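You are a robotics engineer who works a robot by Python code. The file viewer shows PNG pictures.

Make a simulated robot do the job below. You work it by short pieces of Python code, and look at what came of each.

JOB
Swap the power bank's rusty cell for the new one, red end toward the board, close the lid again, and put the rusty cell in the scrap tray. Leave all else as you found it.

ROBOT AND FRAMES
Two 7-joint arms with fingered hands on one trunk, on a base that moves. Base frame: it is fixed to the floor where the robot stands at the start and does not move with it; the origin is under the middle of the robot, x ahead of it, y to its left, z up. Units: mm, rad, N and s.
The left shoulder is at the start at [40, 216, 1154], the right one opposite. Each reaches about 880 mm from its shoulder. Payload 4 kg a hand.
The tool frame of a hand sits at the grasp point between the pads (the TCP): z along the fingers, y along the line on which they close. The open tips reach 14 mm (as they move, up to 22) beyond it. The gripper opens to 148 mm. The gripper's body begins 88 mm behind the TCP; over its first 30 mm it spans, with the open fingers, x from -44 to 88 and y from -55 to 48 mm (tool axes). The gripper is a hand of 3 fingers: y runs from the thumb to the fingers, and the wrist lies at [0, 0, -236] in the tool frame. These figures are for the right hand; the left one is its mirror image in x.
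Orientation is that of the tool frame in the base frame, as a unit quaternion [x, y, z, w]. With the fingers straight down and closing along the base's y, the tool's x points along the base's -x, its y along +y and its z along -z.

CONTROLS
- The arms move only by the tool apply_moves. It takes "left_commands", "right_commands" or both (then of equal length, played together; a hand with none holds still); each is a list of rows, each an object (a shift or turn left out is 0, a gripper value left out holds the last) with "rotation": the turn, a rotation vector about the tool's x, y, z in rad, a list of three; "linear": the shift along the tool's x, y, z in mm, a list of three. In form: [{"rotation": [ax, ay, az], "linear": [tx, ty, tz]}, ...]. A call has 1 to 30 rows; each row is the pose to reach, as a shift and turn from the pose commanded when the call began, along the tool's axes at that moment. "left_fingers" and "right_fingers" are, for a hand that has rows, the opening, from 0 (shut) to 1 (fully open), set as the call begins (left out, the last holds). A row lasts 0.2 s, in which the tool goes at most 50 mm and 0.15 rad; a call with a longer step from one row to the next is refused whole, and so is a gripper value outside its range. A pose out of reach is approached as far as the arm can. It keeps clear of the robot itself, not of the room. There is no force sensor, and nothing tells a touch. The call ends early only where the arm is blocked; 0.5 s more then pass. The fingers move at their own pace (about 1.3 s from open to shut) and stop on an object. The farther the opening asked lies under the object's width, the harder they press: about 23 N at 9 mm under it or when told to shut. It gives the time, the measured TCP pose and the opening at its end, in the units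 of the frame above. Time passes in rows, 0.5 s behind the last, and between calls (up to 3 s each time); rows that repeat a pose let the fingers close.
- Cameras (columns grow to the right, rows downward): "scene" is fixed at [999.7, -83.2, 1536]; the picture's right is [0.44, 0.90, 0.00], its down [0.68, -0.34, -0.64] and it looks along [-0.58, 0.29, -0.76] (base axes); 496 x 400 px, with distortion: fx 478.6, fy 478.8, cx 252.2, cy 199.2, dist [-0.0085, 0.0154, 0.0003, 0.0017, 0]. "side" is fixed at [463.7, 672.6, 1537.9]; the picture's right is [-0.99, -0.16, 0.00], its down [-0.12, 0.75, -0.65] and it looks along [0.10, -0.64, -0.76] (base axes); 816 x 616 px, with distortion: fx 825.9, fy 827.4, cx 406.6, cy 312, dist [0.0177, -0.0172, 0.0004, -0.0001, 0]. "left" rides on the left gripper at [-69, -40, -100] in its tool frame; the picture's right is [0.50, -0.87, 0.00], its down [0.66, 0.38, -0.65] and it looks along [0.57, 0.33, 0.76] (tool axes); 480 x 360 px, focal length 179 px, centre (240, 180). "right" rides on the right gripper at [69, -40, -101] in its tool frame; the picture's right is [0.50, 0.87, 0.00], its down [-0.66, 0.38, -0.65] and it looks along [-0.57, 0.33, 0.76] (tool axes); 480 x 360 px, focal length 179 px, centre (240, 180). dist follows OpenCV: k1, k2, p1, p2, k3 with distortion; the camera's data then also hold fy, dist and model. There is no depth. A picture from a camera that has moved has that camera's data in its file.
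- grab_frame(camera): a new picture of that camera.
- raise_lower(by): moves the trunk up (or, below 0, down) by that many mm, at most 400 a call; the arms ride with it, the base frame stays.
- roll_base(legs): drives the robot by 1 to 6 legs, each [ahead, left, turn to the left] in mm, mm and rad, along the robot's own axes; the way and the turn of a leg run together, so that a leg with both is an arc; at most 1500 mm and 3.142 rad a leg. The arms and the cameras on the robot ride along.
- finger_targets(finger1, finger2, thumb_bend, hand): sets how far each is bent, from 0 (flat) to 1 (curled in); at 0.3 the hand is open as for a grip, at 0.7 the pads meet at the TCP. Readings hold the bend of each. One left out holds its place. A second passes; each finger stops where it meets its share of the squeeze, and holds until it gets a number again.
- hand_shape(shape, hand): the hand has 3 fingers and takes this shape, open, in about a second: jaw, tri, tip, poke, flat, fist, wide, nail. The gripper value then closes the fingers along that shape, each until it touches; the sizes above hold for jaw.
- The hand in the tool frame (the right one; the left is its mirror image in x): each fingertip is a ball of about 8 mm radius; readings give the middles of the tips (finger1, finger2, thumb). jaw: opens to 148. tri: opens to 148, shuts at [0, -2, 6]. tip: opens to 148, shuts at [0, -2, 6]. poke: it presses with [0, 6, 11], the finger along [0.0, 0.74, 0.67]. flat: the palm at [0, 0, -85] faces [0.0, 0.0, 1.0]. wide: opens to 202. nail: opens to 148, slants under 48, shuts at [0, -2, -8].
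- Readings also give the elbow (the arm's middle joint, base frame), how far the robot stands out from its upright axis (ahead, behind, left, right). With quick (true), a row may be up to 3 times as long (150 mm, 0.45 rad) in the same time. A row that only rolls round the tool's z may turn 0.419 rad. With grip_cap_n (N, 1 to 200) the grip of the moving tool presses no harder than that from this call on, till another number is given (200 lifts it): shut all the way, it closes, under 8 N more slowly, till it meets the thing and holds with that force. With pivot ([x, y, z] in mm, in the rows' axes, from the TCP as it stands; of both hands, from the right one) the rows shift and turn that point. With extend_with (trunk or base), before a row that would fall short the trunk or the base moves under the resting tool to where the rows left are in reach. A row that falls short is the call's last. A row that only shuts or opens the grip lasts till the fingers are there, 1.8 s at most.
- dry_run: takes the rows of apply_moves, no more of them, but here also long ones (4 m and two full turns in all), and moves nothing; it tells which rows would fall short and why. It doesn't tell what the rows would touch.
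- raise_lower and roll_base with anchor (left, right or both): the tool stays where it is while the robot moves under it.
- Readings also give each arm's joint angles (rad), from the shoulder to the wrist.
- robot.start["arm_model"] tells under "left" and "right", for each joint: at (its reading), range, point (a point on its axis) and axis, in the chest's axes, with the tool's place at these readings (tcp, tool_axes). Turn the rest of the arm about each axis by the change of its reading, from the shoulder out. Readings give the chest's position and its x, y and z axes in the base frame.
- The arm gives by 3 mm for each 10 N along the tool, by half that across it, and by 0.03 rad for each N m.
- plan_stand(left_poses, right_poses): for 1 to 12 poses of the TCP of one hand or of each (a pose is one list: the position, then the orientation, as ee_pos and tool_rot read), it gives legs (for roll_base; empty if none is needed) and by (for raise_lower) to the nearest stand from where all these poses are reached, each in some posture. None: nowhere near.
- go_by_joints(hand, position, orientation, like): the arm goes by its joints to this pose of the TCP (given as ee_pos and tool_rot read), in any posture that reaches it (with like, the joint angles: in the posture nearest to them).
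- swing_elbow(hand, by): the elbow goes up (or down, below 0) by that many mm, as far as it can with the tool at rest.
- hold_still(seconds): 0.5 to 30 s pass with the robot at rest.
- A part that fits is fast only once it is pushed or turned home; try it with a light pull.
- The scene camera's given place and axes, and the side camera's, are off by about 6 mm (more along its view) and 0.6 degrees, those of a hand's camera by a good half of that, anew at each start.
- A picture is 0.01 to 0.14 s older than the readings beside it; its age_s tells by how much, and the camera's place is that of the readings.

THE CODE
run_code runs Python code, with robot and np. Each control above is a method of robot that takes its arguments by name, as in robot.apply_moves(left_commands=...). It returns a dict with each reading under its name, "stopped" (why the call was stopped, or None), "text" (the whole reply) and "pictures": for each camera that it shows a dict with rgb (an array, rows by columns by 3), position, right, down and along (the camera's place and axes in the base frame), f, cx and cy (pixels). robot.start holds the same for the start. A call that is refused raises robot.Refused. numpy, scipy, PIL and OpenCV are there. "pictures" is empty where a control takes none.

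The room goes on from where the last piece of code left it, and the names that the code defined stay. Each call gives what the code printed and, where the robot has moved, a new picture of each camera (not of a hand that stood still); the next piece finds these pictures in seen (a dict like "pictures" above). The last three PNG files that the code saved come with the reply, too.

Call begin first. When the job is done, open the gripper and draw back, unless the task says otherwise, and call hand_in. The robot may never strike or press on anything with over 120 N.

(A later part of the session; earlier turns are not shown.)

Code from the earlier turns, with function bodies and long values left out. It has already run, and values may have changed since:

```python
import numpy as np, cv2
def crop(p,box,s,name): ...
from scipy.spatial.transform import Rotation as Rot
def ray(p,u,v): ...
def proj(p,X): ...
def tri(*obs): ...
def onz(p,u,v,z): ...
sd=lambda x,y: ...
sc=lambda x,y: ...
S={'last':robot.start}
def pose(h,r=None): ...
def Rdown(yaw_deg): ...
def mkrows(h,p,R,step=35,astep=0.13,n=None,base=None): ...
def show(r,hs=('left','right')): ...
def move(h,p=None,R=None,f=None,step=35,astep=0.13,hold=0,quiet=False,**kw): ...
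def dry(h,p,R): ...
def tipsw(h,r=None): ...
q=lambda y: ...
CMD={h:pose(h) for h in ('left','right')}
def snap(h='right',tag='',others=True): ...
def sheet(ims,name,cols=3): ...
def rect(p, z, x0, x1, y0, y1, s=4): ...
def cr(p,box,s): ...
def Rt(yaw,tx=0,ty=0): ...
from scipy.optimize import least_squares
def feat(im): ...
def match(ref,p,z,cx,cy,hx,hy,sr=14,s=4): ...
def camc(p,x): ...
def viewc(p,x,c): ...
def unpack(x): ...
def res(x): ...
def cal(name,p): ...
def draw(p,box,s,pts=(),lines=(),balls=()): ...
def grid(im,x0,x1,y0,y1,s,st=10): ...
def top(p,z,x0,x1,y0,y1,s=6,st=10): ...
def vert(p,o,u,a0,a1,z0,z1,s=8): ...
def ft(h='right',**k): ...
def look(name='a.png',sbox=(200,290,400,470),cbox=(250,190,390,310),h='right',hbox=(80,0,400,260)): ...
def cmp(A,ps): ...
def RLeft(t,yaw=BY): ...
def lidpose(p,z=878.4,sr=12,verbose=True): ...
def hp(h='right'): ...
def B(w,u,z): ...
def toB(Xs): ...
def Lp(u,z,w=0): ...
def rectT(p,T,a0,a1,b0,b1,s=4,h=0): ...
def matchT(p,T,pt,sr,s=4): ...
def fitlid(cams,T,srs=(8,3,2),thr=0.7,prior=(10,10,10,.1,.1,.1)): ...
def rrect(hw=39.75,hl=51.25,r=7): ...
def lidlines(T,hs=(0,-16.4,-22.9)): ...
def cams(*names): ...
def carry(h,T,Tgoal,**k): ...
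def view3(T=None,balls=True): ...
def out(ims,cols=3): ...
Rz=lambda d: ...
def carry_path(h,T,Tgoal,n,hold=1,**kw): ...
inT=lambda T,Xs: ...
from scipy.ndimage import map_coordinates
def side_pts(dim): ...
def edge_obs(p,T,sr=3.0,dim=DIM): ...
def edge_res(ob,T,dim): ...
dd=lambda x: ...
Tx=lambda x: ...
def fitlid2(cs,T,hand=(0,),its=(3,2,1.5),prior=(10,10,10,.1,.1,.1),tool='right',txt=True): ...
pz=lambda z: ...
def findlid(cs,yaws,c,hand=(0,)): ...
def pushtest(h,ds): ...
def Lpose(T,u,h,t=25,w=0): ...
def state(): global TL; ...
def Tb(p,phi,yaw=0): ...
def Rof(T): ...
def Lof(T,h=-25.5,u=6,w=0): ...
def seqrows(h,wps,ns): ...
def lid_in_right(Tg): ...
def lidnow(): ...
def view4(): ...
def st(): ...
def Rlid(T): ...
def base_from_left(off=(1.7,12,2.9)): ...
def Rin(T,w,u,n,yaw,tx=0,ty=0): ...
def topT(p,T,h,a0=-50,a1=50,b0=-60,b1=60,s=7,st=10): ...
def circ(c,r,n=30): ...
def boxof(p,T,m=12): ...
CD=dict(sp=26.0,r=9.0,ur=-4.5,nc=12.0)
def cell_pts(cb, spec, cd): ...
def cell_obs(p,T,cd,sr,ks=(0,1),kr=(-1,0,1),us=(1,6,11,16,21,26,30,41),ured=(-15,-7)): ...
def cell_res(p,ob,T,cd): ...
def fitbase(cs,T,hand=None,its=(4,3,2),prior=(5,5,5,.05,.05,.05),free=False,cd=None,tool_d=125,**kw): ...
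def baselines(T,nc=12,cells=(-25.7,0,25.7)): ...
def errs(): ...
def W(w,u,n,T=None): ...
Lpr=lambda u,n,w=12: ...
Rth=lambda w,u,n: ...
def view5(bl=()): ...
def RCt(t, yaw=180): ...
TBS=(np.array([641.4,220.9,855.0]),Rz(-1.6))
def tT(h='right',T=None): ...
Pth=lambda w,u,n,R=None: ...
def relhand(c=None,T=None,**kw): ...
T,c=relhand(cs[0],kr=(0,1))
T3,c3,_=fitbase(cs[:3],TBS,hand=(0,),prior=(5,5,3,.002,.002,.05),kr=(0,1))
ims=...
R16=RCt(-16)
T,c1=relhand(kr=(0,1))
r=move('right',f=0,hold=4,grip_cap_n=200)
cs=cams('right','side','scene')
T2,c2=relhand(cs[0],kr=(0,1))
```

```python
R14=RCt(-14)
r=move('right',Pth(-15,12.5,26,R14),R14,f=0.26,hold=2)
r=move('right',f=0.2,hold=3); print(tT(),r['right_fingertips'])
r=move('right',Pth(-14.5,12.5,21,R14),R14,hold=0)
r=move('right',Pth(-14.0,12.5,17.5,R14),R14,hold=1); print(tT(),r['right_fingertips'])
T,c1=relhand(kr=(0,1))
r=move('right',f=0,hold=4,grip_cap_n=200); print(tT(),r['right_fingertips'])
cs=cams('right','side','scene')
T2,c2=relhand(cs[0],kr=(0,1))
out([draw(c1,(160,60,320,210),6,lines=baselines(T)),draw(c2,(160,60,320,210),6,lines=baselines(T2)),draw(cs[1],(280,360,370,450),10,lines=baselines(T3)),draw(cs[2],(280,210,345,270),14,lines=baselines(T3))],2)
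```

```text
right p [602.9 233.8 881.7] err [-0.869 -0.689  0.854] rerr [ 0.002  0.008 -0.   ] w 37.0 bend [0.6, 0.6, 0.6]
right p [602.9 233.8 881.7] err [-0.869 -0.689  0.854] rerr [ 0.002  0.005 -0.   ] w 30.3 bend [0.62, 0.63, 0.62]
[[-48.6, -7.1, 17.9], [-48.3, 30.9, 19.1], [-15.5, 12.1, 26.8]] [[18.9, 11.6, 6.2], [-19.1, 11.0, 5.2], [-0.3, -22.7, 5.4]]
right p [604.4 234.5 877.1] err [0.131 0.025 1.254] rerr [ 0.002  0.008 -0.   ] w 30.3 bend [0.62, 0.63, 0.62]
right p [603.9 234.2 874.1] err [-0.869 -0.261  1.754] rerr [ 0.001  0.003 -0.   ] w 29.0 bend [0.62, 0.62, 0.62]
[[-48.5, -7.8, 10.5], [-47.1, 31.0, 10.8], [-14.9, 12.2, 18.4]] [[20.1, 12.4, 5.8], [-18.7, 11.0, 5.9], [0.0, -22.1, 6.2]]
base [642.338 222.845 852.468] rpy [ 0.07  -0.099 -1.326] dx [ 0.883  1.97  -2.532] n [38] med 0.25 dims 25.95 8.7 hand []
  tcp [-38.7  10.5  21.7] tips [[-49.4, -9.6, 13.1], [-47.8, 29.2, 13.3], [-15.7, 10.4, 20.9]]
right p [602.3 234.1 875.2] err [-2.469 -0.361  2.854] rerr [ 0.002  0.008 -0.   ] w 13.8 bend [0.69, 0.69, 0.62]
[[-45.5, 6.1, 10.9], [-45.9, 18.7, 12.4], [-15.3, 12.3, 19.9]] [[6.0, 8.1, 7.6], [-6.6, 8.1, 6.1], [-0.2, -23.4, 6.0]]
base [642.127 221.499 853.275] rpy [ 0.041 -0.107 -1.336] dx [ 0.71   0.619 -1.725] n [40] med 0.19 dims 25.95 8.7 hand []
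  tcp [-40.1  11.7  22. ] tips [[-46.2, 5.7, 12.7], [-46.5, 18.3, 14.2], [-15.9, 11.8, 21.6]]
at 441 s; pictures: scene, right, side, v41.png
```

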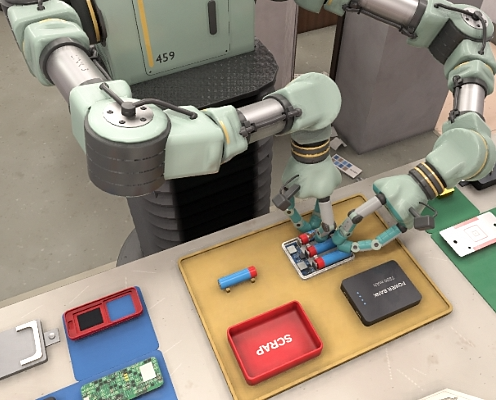

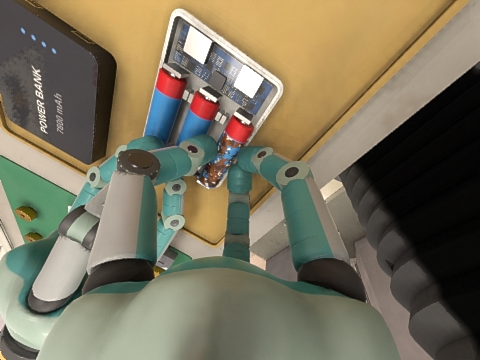

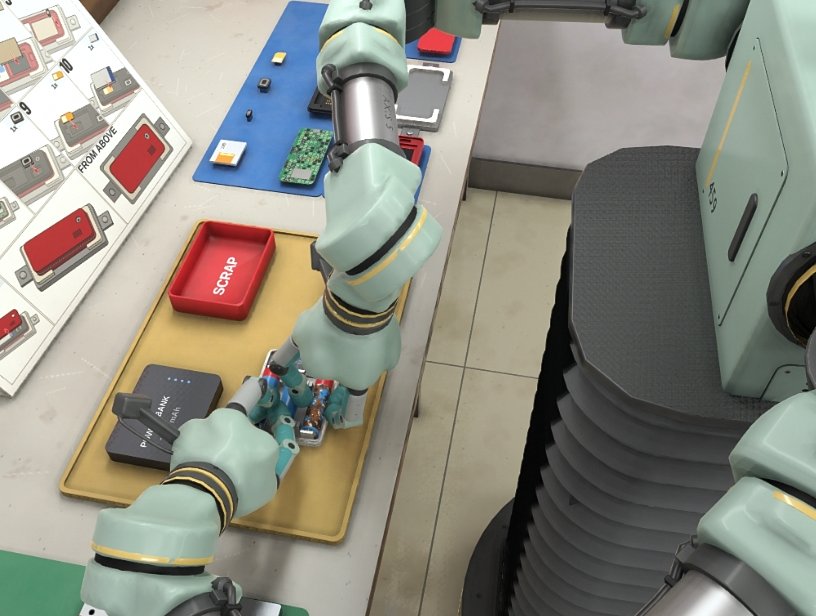

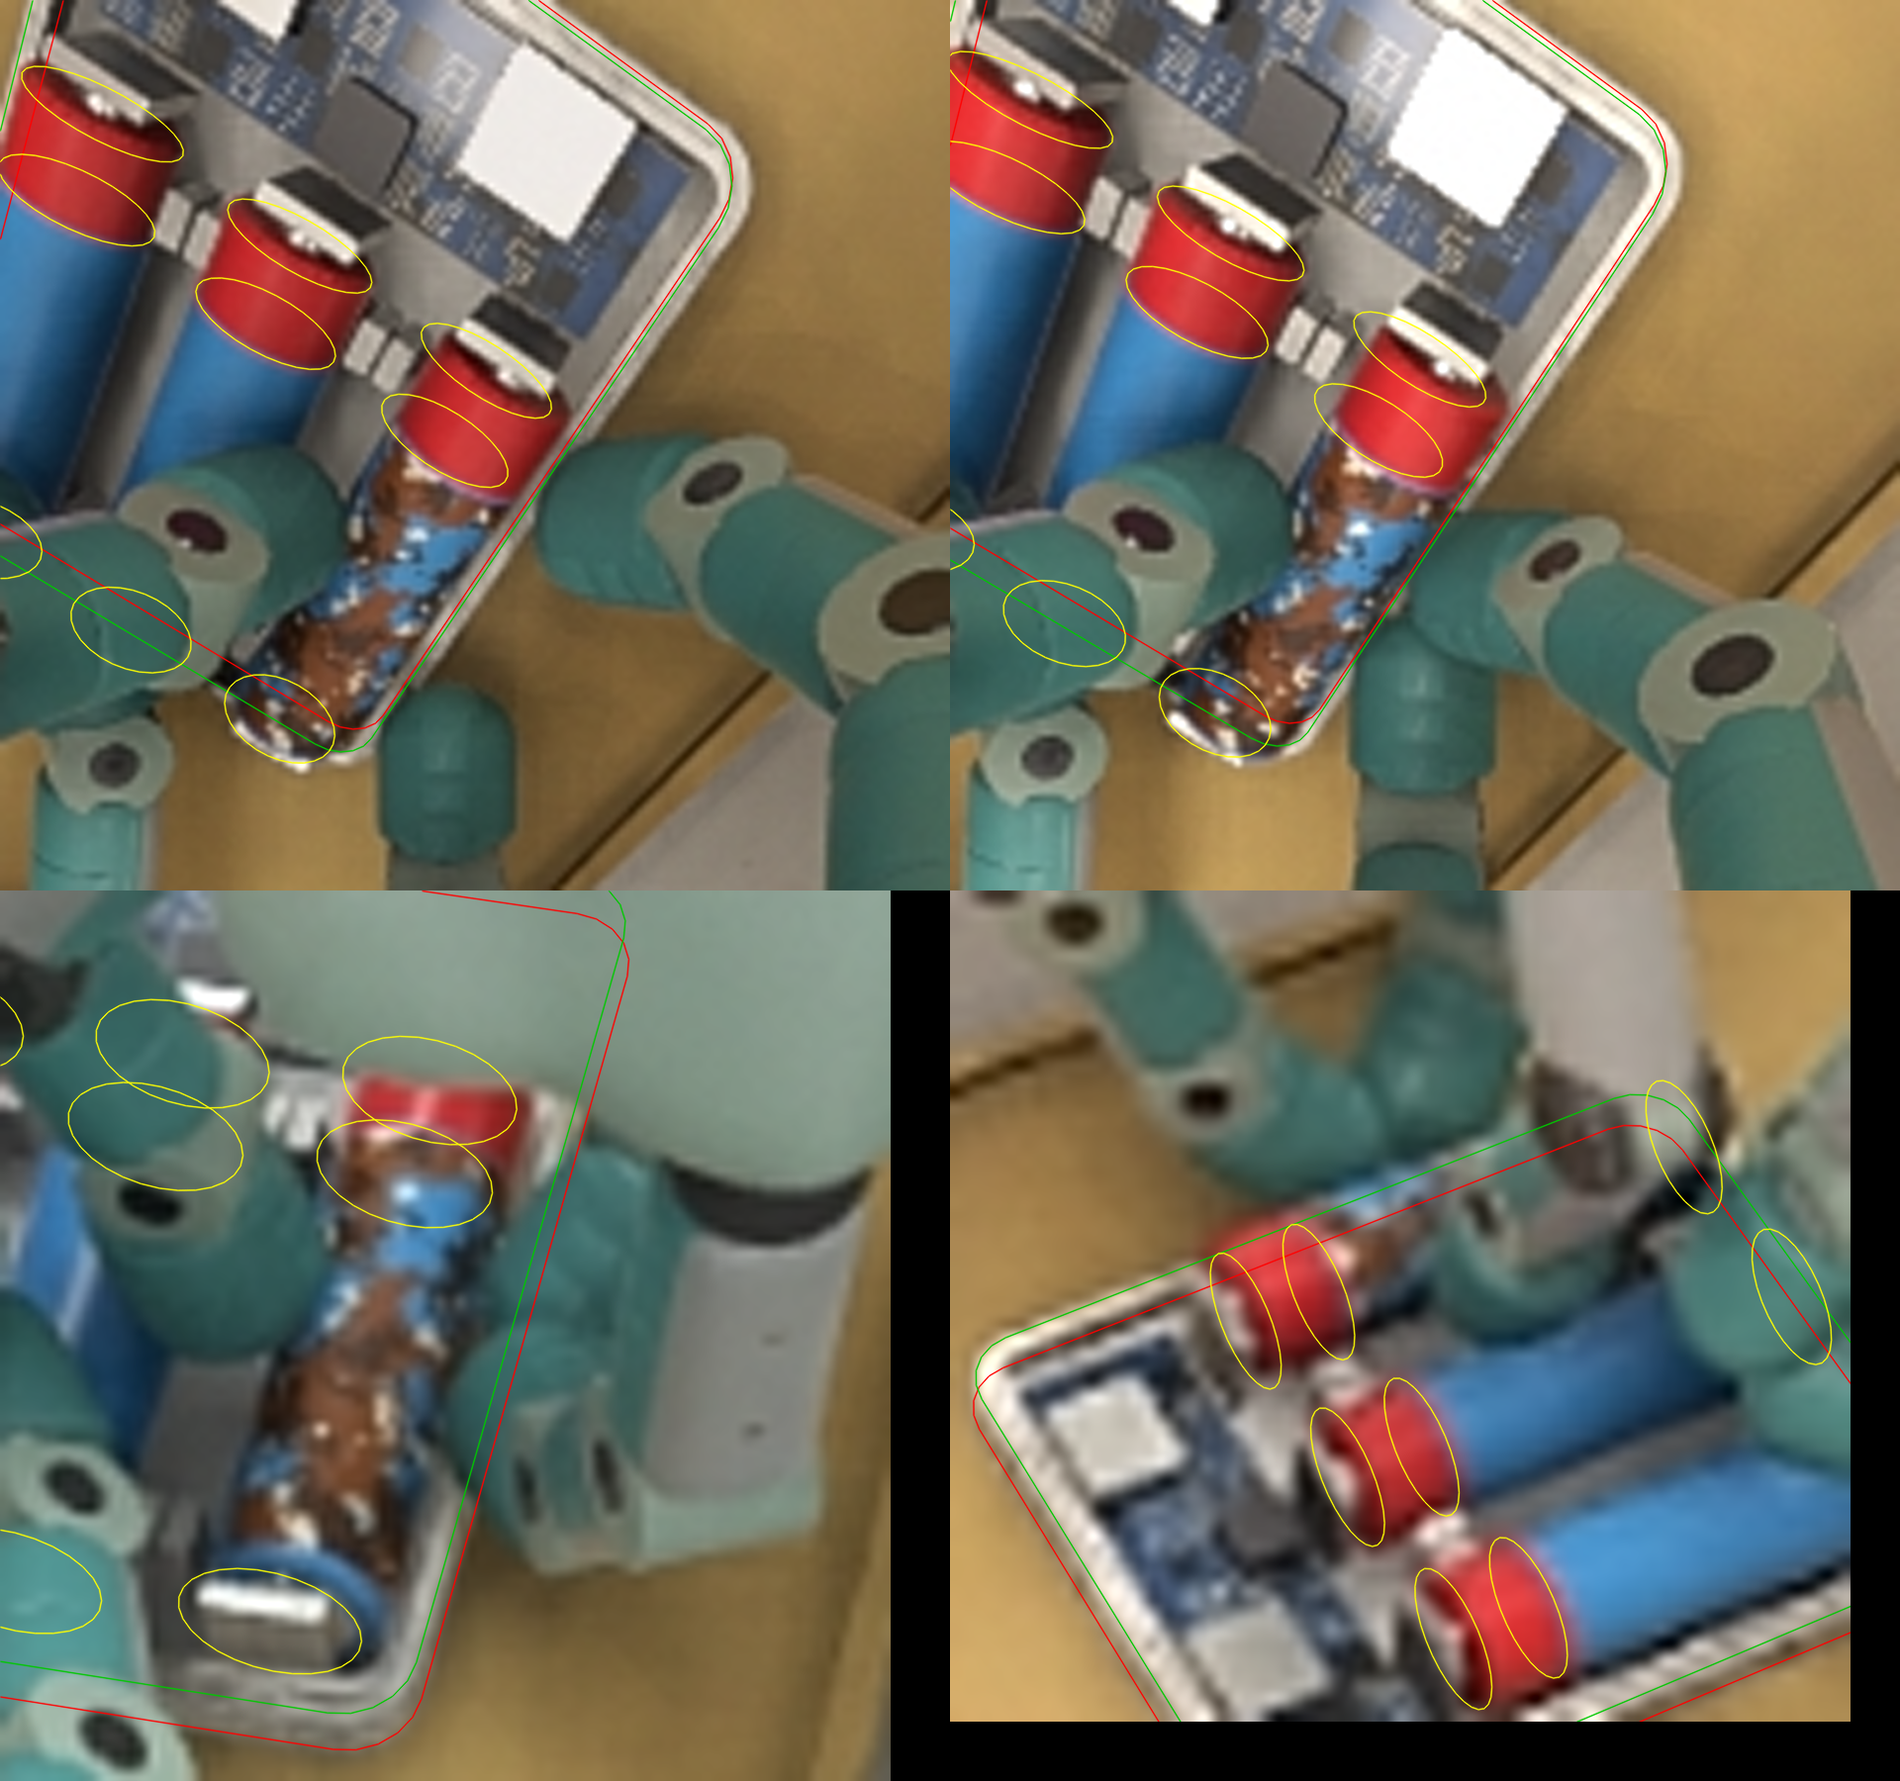

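```python
def path(h,pts,R=None,**kw):
    p0,R0=CMD[h]; R=R or R0
    rows=[{'linear':R0.inv().apply(np.array(p)-p0).tolist(),'rotation':(R0.inv()*R).as_rotvec().tolist()} for p in pts]
    r=robot.apply_moves(**{h+'_commands':rows},**kw); S['last']=r; CMD[h]=(np.array(pts[-1],float),R)
    if r['stopped']: print(r['text'])
    show(r,(h,)); return r
pg=CMD['right'][0].copy()
dv=lambda w,u,n:TBS[1].apply([w,u,n])
r=path('right',[pg+dv(*d) for d in [(1.5,0,2),(2,0,4),(2,0,6.5),(2,0,9),(1.5,0,11.5),(1,0,14),(1,0,14)]])
print(tT(),r['right_fingertips'])
cs=cams('right','side','scene')
T2,c2=relhand(cs[0],kr=(0,1))
out([draw(c2,(160,60,320,210),6,lines=baselines(T2)),draw(cs[1],(280,350,370,450),9,lines=baselines(T3)),draw(cs[2],(280,210,345,270),14,lines=baselines(T3))],2)
```

```text
right p [604.2 234.4 887.4] err [-1.569 -0.033  1.054] rerr [ 0.004  0.006 -0.   ] w 3.1 bend [0.7, 0.7, 0.67]
[[-39.3, 6.8, 25.3], [-38.0, 18.8, 24.8], [-22.3, 12.5, 29.9]] [[5.7, 3.4, 6.5], [-6.3, 2.2, 7.3], [0.0, -14.3, 6.0]]
base [642.77  222.04  851.487] rpy [ 0.016 -0.07  -0.739] dx [ 1.338  1.178 -3.513] n [43] med 0.16 dims 25.95 8.7 hand []
  tcp [-38.7  11.9  36. ] tips [[-40.5, 6.2, 28.8], [-39.0, 18.2, 28.4], [-23.4, 11.6, 33.5]]
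at 445 s; pictures: scene, right, side, v42.png
```

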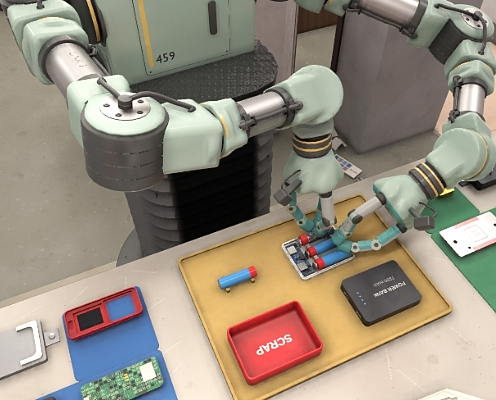

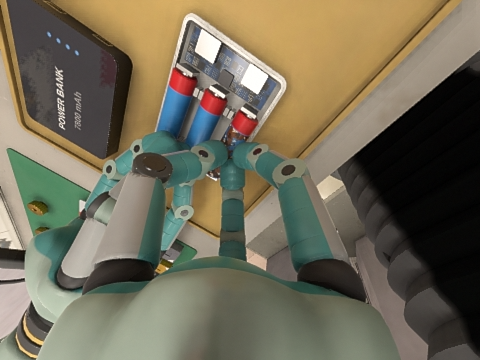

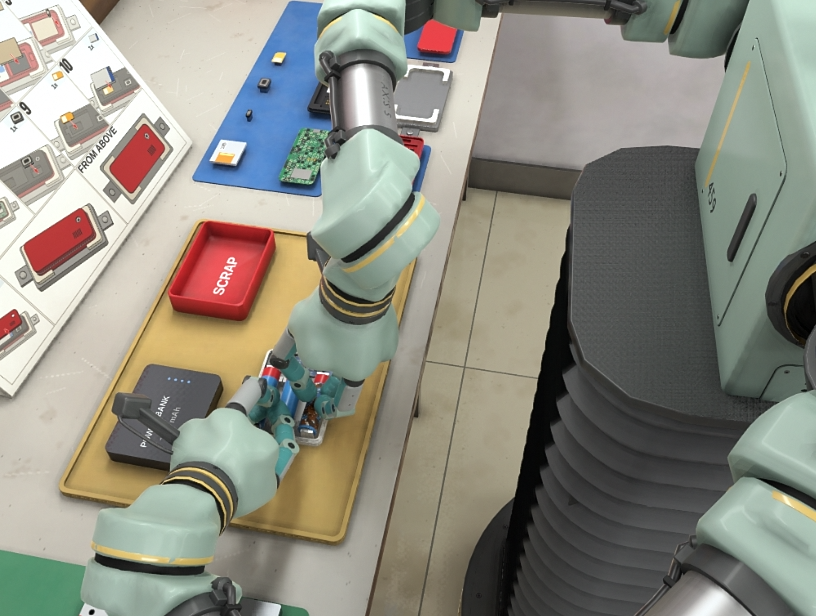

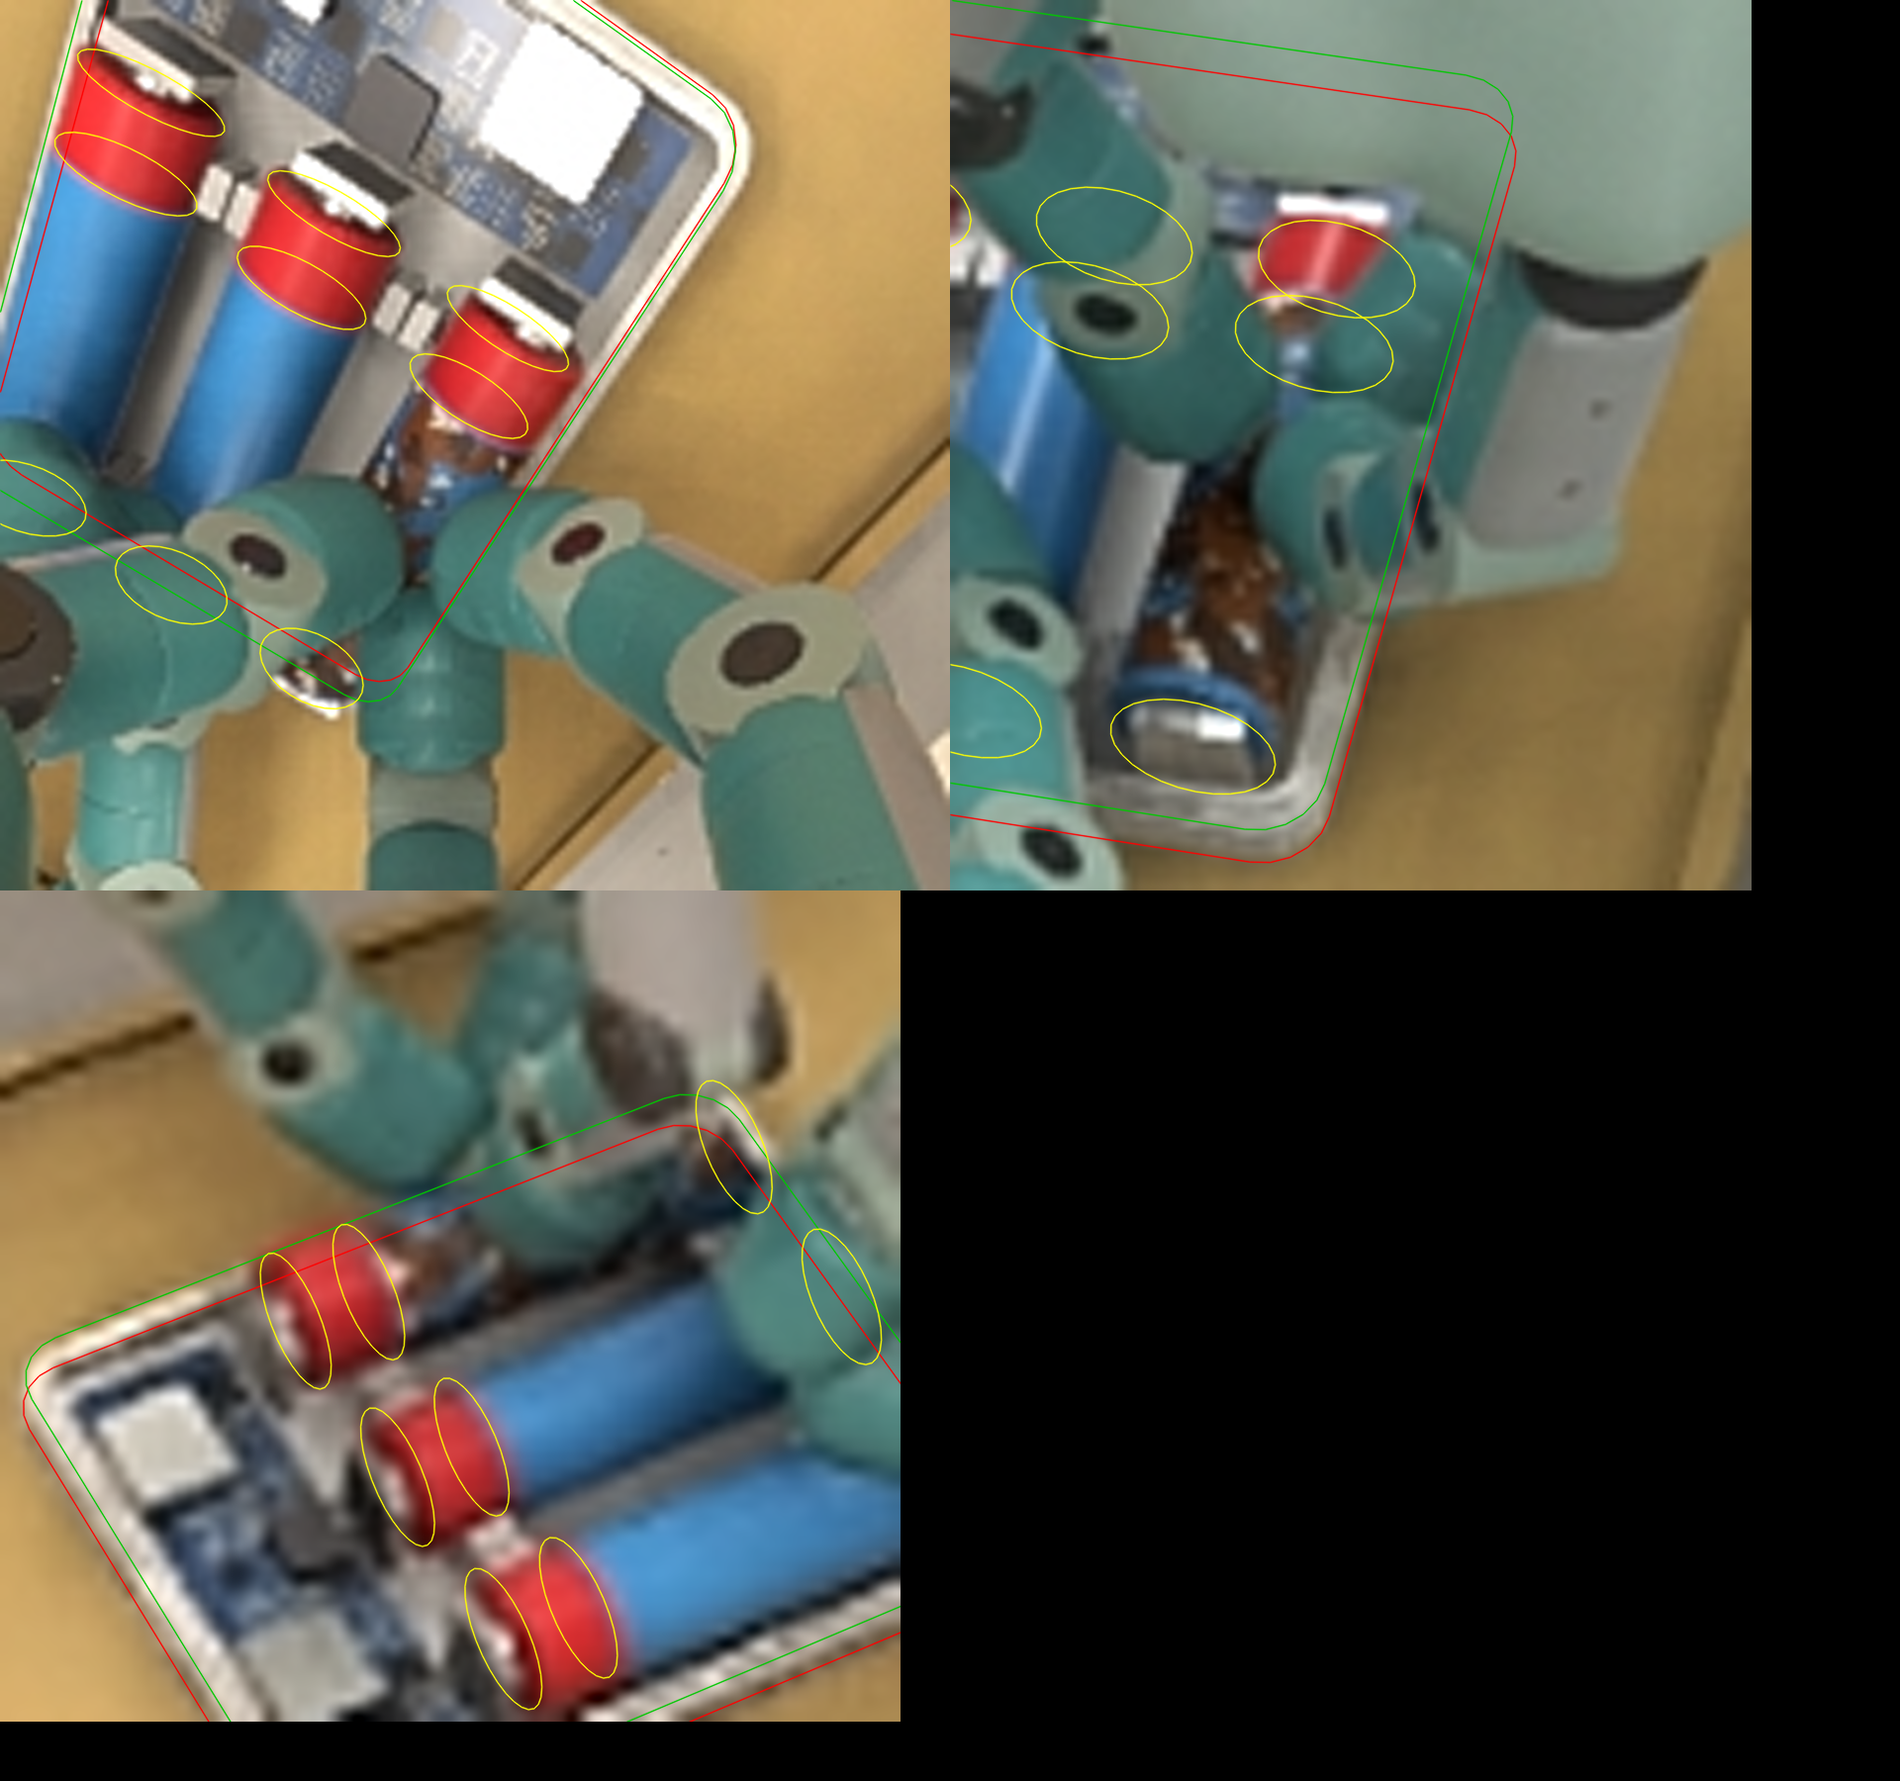

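```python
TBS=(np.array([642.0,220.8,854.4]),Rz(-0.8))
R10=RCt(-10)
r=move('right',CMD['right'][0]+[0,0,2],f=0.26,hold=2)
TH3=np.array([0,-21.0,6.0])
Pt=lambda w,u,n,R:W(w,u,n,TBS)-R.apply(TH3)
r=move('right',Pt(-14,12.5,28,R10),R10,f=0.178,hold=3); print(tT(),r['right_fingertips'])
T,c1=relhand(kr=(0,1))
out([draw(c1,(160,60,320,210),6,lines=baselines(T))],1)
```

```text
right p [604.5 234.3 887.6] err [-1.269 -0.133 -0.746] rerr [-0.001  0.002 -0.002] w 36.8 bend [0.6, 0.6, 0.6]
right p [605.5 233.6 885.1] err [-0.955 -0.198  0.438] rerr [-0.001  0.002 -0.002] w 25.9 bend [0.63, 0.63, 0.63]
[[-45.5, -5.9, 23.1], [-45.5, 30.4, 22.6], [-14.7, 12.6, 29.3]] [[18.2, 10.0, 6.0], [-18.1, 10.1, 6.4], [-0.4, -21.4, 5.2]]
base [643.148 221.691 852.75 ] rpy [ 0.006 -0.029 -0.659] dx [ 1.135  0.907 -1.65 ] n [40] med 0.12 dims 25.95 8.7 hand []
  tcp [-37.8  11.5  32.4] tips [[-46.7, -6.7, 24.8], [-46.5, 29.6, 24.3], [-15.8, 11.8, 30.9]]
at 447 s; pictures: scene, right, side, v43.png
```

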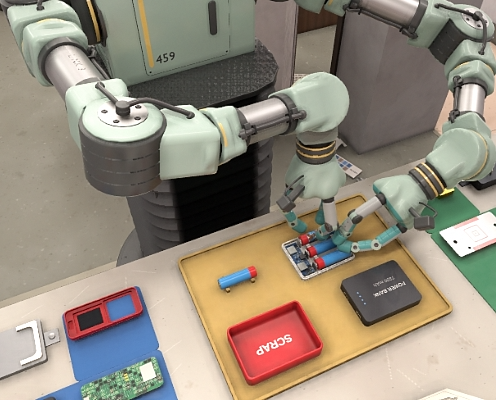

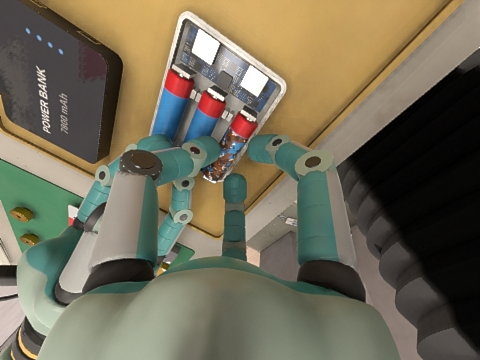

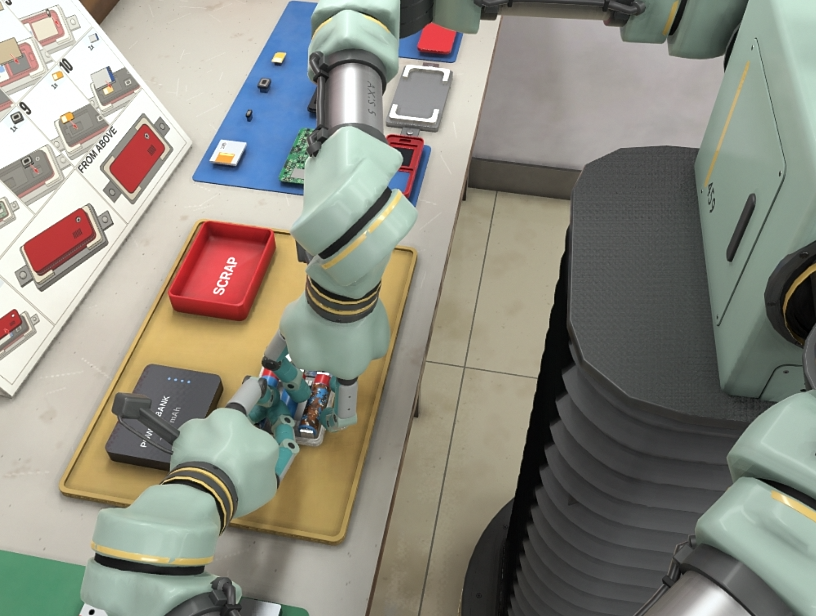

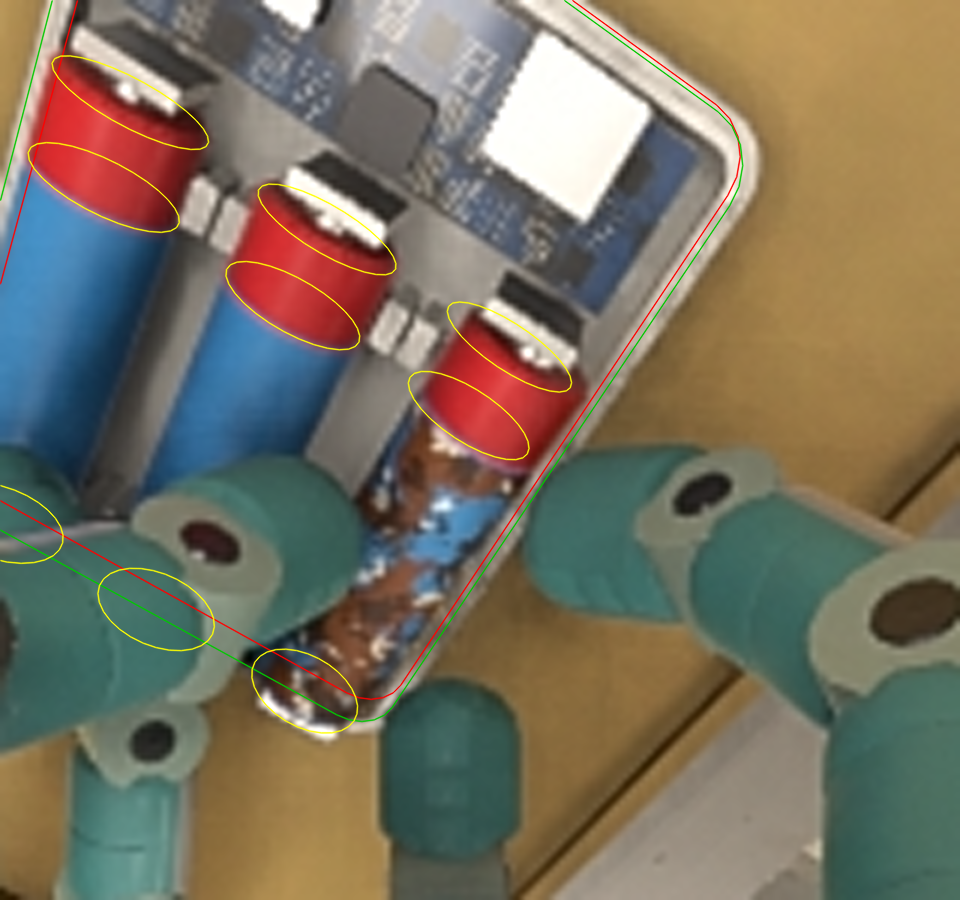

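```python
BD={'a':39.75,'b':51.7}
def bo_pts(cb,spec,bd):
    ax,sg,s=spec
    n=np.zeros(3); n[ax]=sg; t=np.zeros(3); t[1-ax]=1; H=bd['a'] if ax==0 else bd['b']
    cands=[(H,0.3),(H,6.6),(H-2,8.3)]
    d=cb[ax]*sg
    k=np.argmax([np.arctan2(o-d,cb[2]-h) for o,h in cands]); o,h=cands[k]
    return n*o+t*s+[0,0,h],t,n
def bo_obs(p,T,bd,sr):
    im=p['rgb'].astype(np.float32); F=(im[...,0]-im[...,2])/(im.sum(2)+30); G=(im[...,0]-im[...,1])/(im.sum(2)+30)
    cb=T[1].inv().apply(p['position']-T[0]); ob=[]
    specs=[(0,sg,s) for sg in(-1,1) for s in np.arange(-42,43,6)]+[(1,sg,s) for sg in(-1,1) for s in np.arange(-30,31,5)]
    for sp in specs:
        q,t,n=bo_pts(cb,sp,bd); a,b,c_=proj(p,T[0]+T[1].apply([q,q+t,q+n])); tt=(b-a)/np.linalg.norm(b-a); nn=np.array([-tt[1],tt[0]]); nn*=np.sign(nn@(c_-a))
        ds=np.arange(-sr-2,sr+2.01,.25); pts=a+ds[:,None]*nn
        if pts.min()<2 or pts[:,0].max()>im.shape[1]-3 or pts[:,1].max()>im.shape[0]-3: continue
        rgb=np.mean([np.stack([map_coordinates(im[...,k],(pts+e*tt)[:,::-1].T,order=1) for k in range(3)],1) for e in(-1,0,1)],0)
        pr=-rgb[:,2]
        g=pr[4:]-pr[:-4]; i=np.argmax(g[6:-6])+6
        if g[i]<15 or i in(6,len(g)-7): continue
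        din,do=rgb[max(i+2-5,0)],rgb[min(i+2+7,len(pr)-1)]
        if (do[0]-do[2])/do.sum()<0.17 or do[0]<do[1] or abs(din[0]-din[2])/din.sum()>0.12 or din[0]<din[1]-8: continue
        w=np.clip(g[i-3:i+4]-g[i]*.5,0,None); d=(ds[i-1:i+6]*w).sum()/w.sum(); ob.append((sp,a+d*nn,nn))
    return ob
def bo_res(p,ob,T,bd):
    cb=T[1].inv().apply(p['position']-T[0]); Q=np.array([bo_pts(cb,o[0],bd)[0] for o in ob])
    return ((proj(p,T[0]+T[1].apply(Q))-np.array([o[1] for o in ob]))*np.array([o[2] for o in ob])).sum(1)
def fitb2(cs,T,hand=(),its=(4,3,2),prior=(6,6,6,.005,.005,.03),free=False,cells=True,hs=1.0,**kw):
    Ti=T; x=np.zeros(11+6*len(hand))
    def mk(x):
        c=list(cs)
        for j,k in enumerate(hand): c[k]=viewc(cs[k],x[11+6*j:17+6*j],cs[k]['position']+125*cs[k]['along'])
        return (Ti[0]+Ti[1].apply(x[:3]),Ti[1]*Rot.from_rotvec(x[3:6])),c,dict(CD,sp=CD['sp']+x[6],r=CD['r']+x[7],nc=CD['nc']+x[10]),{'a':BD['a']+x[8],'b':BD['b']+x[9]}
    for sr in its:
        T,c,cd,bd=mk(x); ob=[cell_obs(p,T,cd,sr,**kw) if cells else [] for p in c]; o2=[bo_obs(p,T,bd,sr) for p in c]
        def rs(x):
            T,c,cd,bd=mk(x)
            return np.concatenate([cell_res(p,o,T,cd)/.5 for p,o in zip(c,ob) if o]+[bo_res(p,o,T,bd)/.35 for p,o in zip(c,o2) if o]+[x[:6]/np.array(prior),x[6:11]/(1 if free else .01),x[11:]/np.tile([hs,hs,hs,.003,.003,.003],len(hand))])
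        s_=least_squares(rs,x,loss='cauchy',f_scale=1.5,x_scale='jac'); x=s_.x
    T,c,cd,bd=mk(x)
    print('base',T[0],'rpy',T[1].as_euler('xyz',degrees=True),'n',[len(o) for o in ob],[len(o) for o in o2],'med',np.median(np.abs(s_.fun)).round(2),('dims',x[6:11].round(2)) if free else '','hand',x[11:].reshape(-1,6)[:,:3].round(1).tolist())
    S['o2']=o2
    return T,c
def baselines(T,nc=None,cells=(-1,0,1)):
    L=[(T[0]+T[1].apply(rrect(BD['a'],BD['b'])+[0,0,h]),c) for h,c in((0,(255,0,0)),(6.6,(0,200,0)))]
    for k in cells:
        for u in(-18,-7.6,45.5): L.append((T[0]+T[1].apply(circ([k*CD['sp'],u,CD['nc']],9.0)),(255,255,0)))
    return L
cs=cams('right','side','scene')
Ta,_=fitb2(cs[:1],TBS,cells=False); print(tT('right',Ta))
Tb,_=fitb2(cs[:1],TBS); print(tT('right',Tb))
Tc,cc=fitb2(cs,TBS,hand=(0,),free=True)
Td,cd_=fitb2(cs[1:],TBS,cells=False)
out([draw(cs[0],(150,0,320,200),5,lines=baselines(Ta)),draw(cs[0],(150,0,320,200),5,lines=baselines(Tb))],2)
```

```text
base [642.277 221.427 855.14 ] rpy [-0.008 -0.008 -0.696] n [0] [37] med 0.13  hand []
[[-45.8, -6.5, 22.4], [-45.7, 29.8, 21.9], [-14.9, 12.0, 28.5]]
base [642.48  221.411 854.65 ] rpy [ 0.581  0.142 -0.613] n [45] [37] med 0.48  hand []
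[[-46.1, -6.1, 22.8], [-45.9, 30.1, 22.0], [-15.2, 12.4, 28.8]]
base [642.573 220.391 857.418] rpy [-0.124  0.11  -0.639] n [47, 12, 47] [36, 4, 34] med 0.39 ('dims', array([ 0.28, -0.12, -0.99, -1.04, -2.57])) hand [[0.7, 0.1, -1.2]]
base [642.001 221.8   857.351] rpy [ 0.32  -1.105 -1.026] n [0, 0] [6, 33] med 0.2  hand []
at 447 s; pictures: v44.png
```

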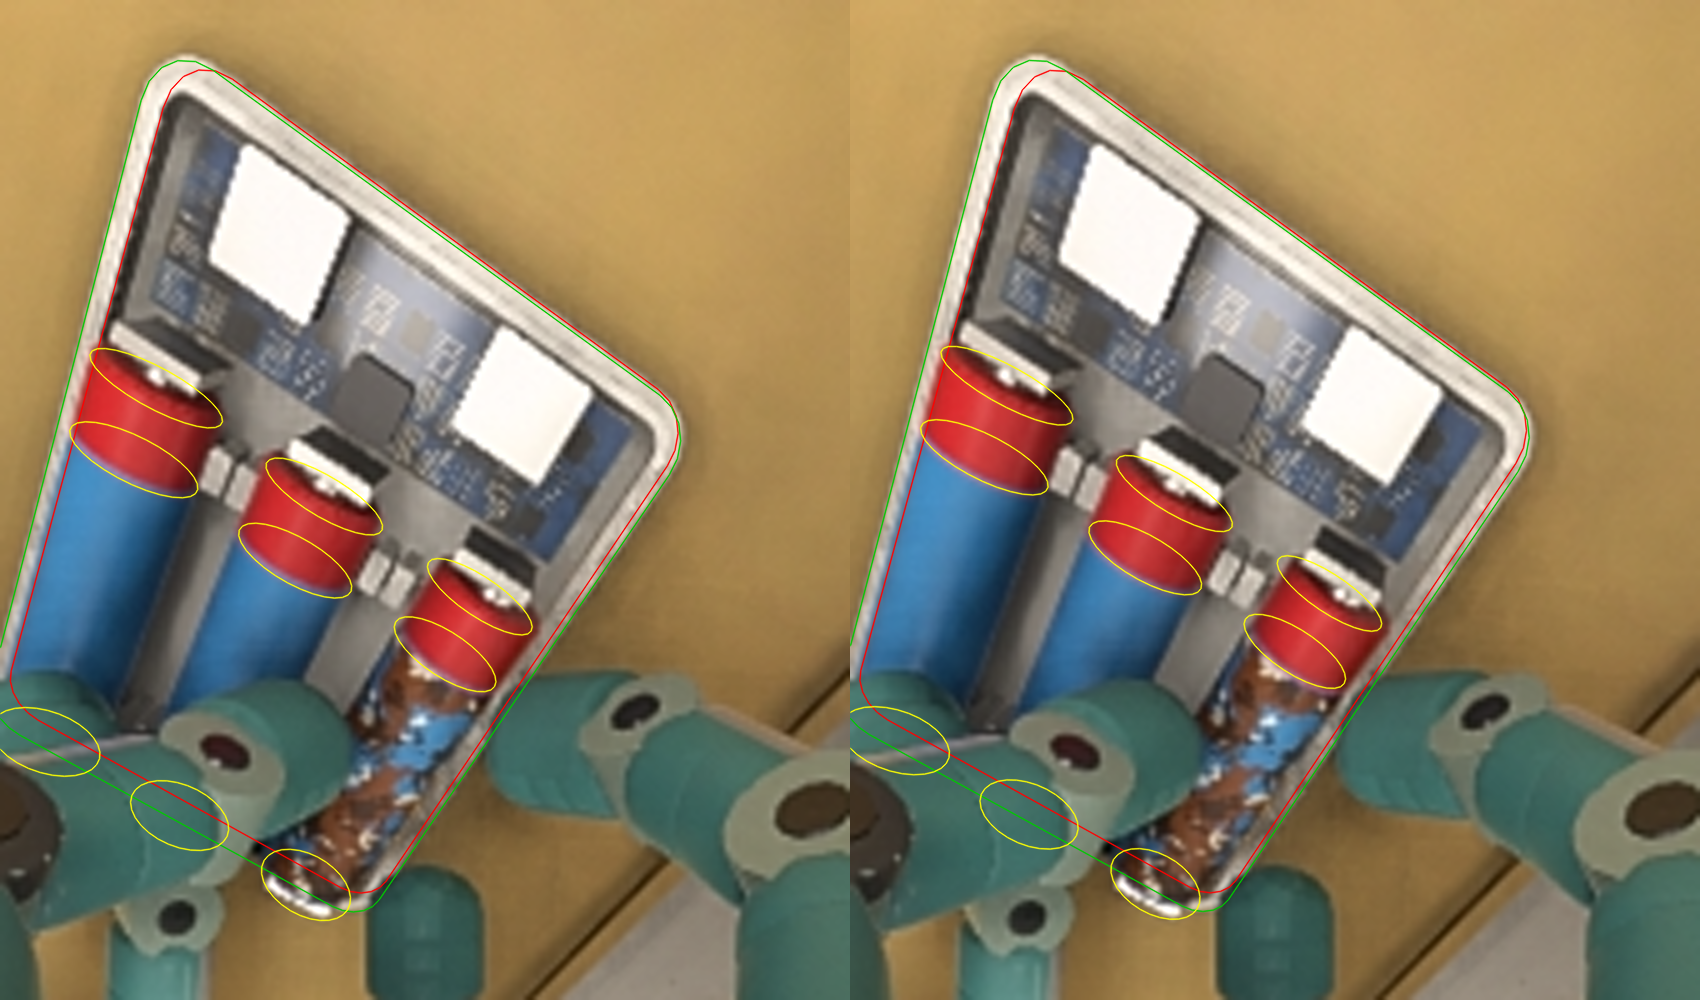

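```python
TBS=(np.array([642.3,221.4,855.1]),Rz(-0.7))
def relhand(c=None,T=None):
    c=c or cams('right')[0]
    T,_=fitb2([c],T or TBS,cells=False,prior=(6,6,6,.003,.003,.02))
    p,R=pose('right')
    print('  tcp',inT(T,p),'tips',tT('right',T),S['last']['right_fingertips'])
    return T,c
R7=RCt(-7)
r=move('right',Pt(-12.8,12.5,25,R7),R7,hold=0)
r=move('right',Pt(-12.6,12.5,19.0,R7),R7,hold=1); print(tT())
T,c1=relhand()
r=move('right',f=0,hold=4); print(tT())
cs=cams('right','side','scene')
T2,c2=relhand(cs[0])
out([draw(c1,(160,60,320,210),6,lines=baselines(T)),draw(c2,(160,60,320,210),6,lines=baselines(T2)),draw(cs[1],(280,360,370,450),10),draw(cs[2],(280,210,345,270),14)],2)
```

```text
right p [609.2 234.1 885.3] err [ 1.119 -0.219  1.804] rerr [ 0.001  0.001 -0.005] w 25.9 bend [0.63, 0.63, 0.63]
right p [608.9 232.6 879.1] err [ 0.619 -1.717  1.604] rerr [-0.     0.002 -0.005] w 25.9 bend [0.63, 0.63, 0.63]
[[-42.8, -7.4, 16.9], [-42.7, 28.9, 16.4], [-11.7, 11.1, 21.4]]
base [640.965 222.089 854.314] rpy [ 0.013 -0.003 -0.714] n [0] [36] med 0.13  hand []
  tcp [-32.2  10.1  24.8] tips [[-41.5, -8.0, 17.6], [-41.4, 28.3, 17.2], [-10.3, 10.4, 22.2]] [[18.2, 10.0, 6.0], [-18.1, 10.1, 6.4], [-0.4, -21.4, 5.2]]
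right p [607.3 234.4 878.7] err [-0.981  0.083  1.204] rerr [ 0.001  0.003 -0.002] w 14.1 bend [0.7, 0.7, 0.63]
[[-40.3, 7.9, 16.7], [-40.4, 18.3, 17.0], [-17.5, 11.9, 21.3]]
base [641.604 221.487 854.287] rpy [ 0.01  -0.002 -0.637] n [0] [35] med 0.12  hand []
  tcp [-34.4  12.5  24.4] tips [[-39.6, 7.9, 17.6], [-39.7, 18.3, 17.8], [-16.7, 11.9, 22.1]] [[4.7, 5.9, 6.2], [-5.7, 6.0, 5.9], [0.6, -17.3, 4.4]]
at 450 s; pictures: scene, right, side, v45.png
```

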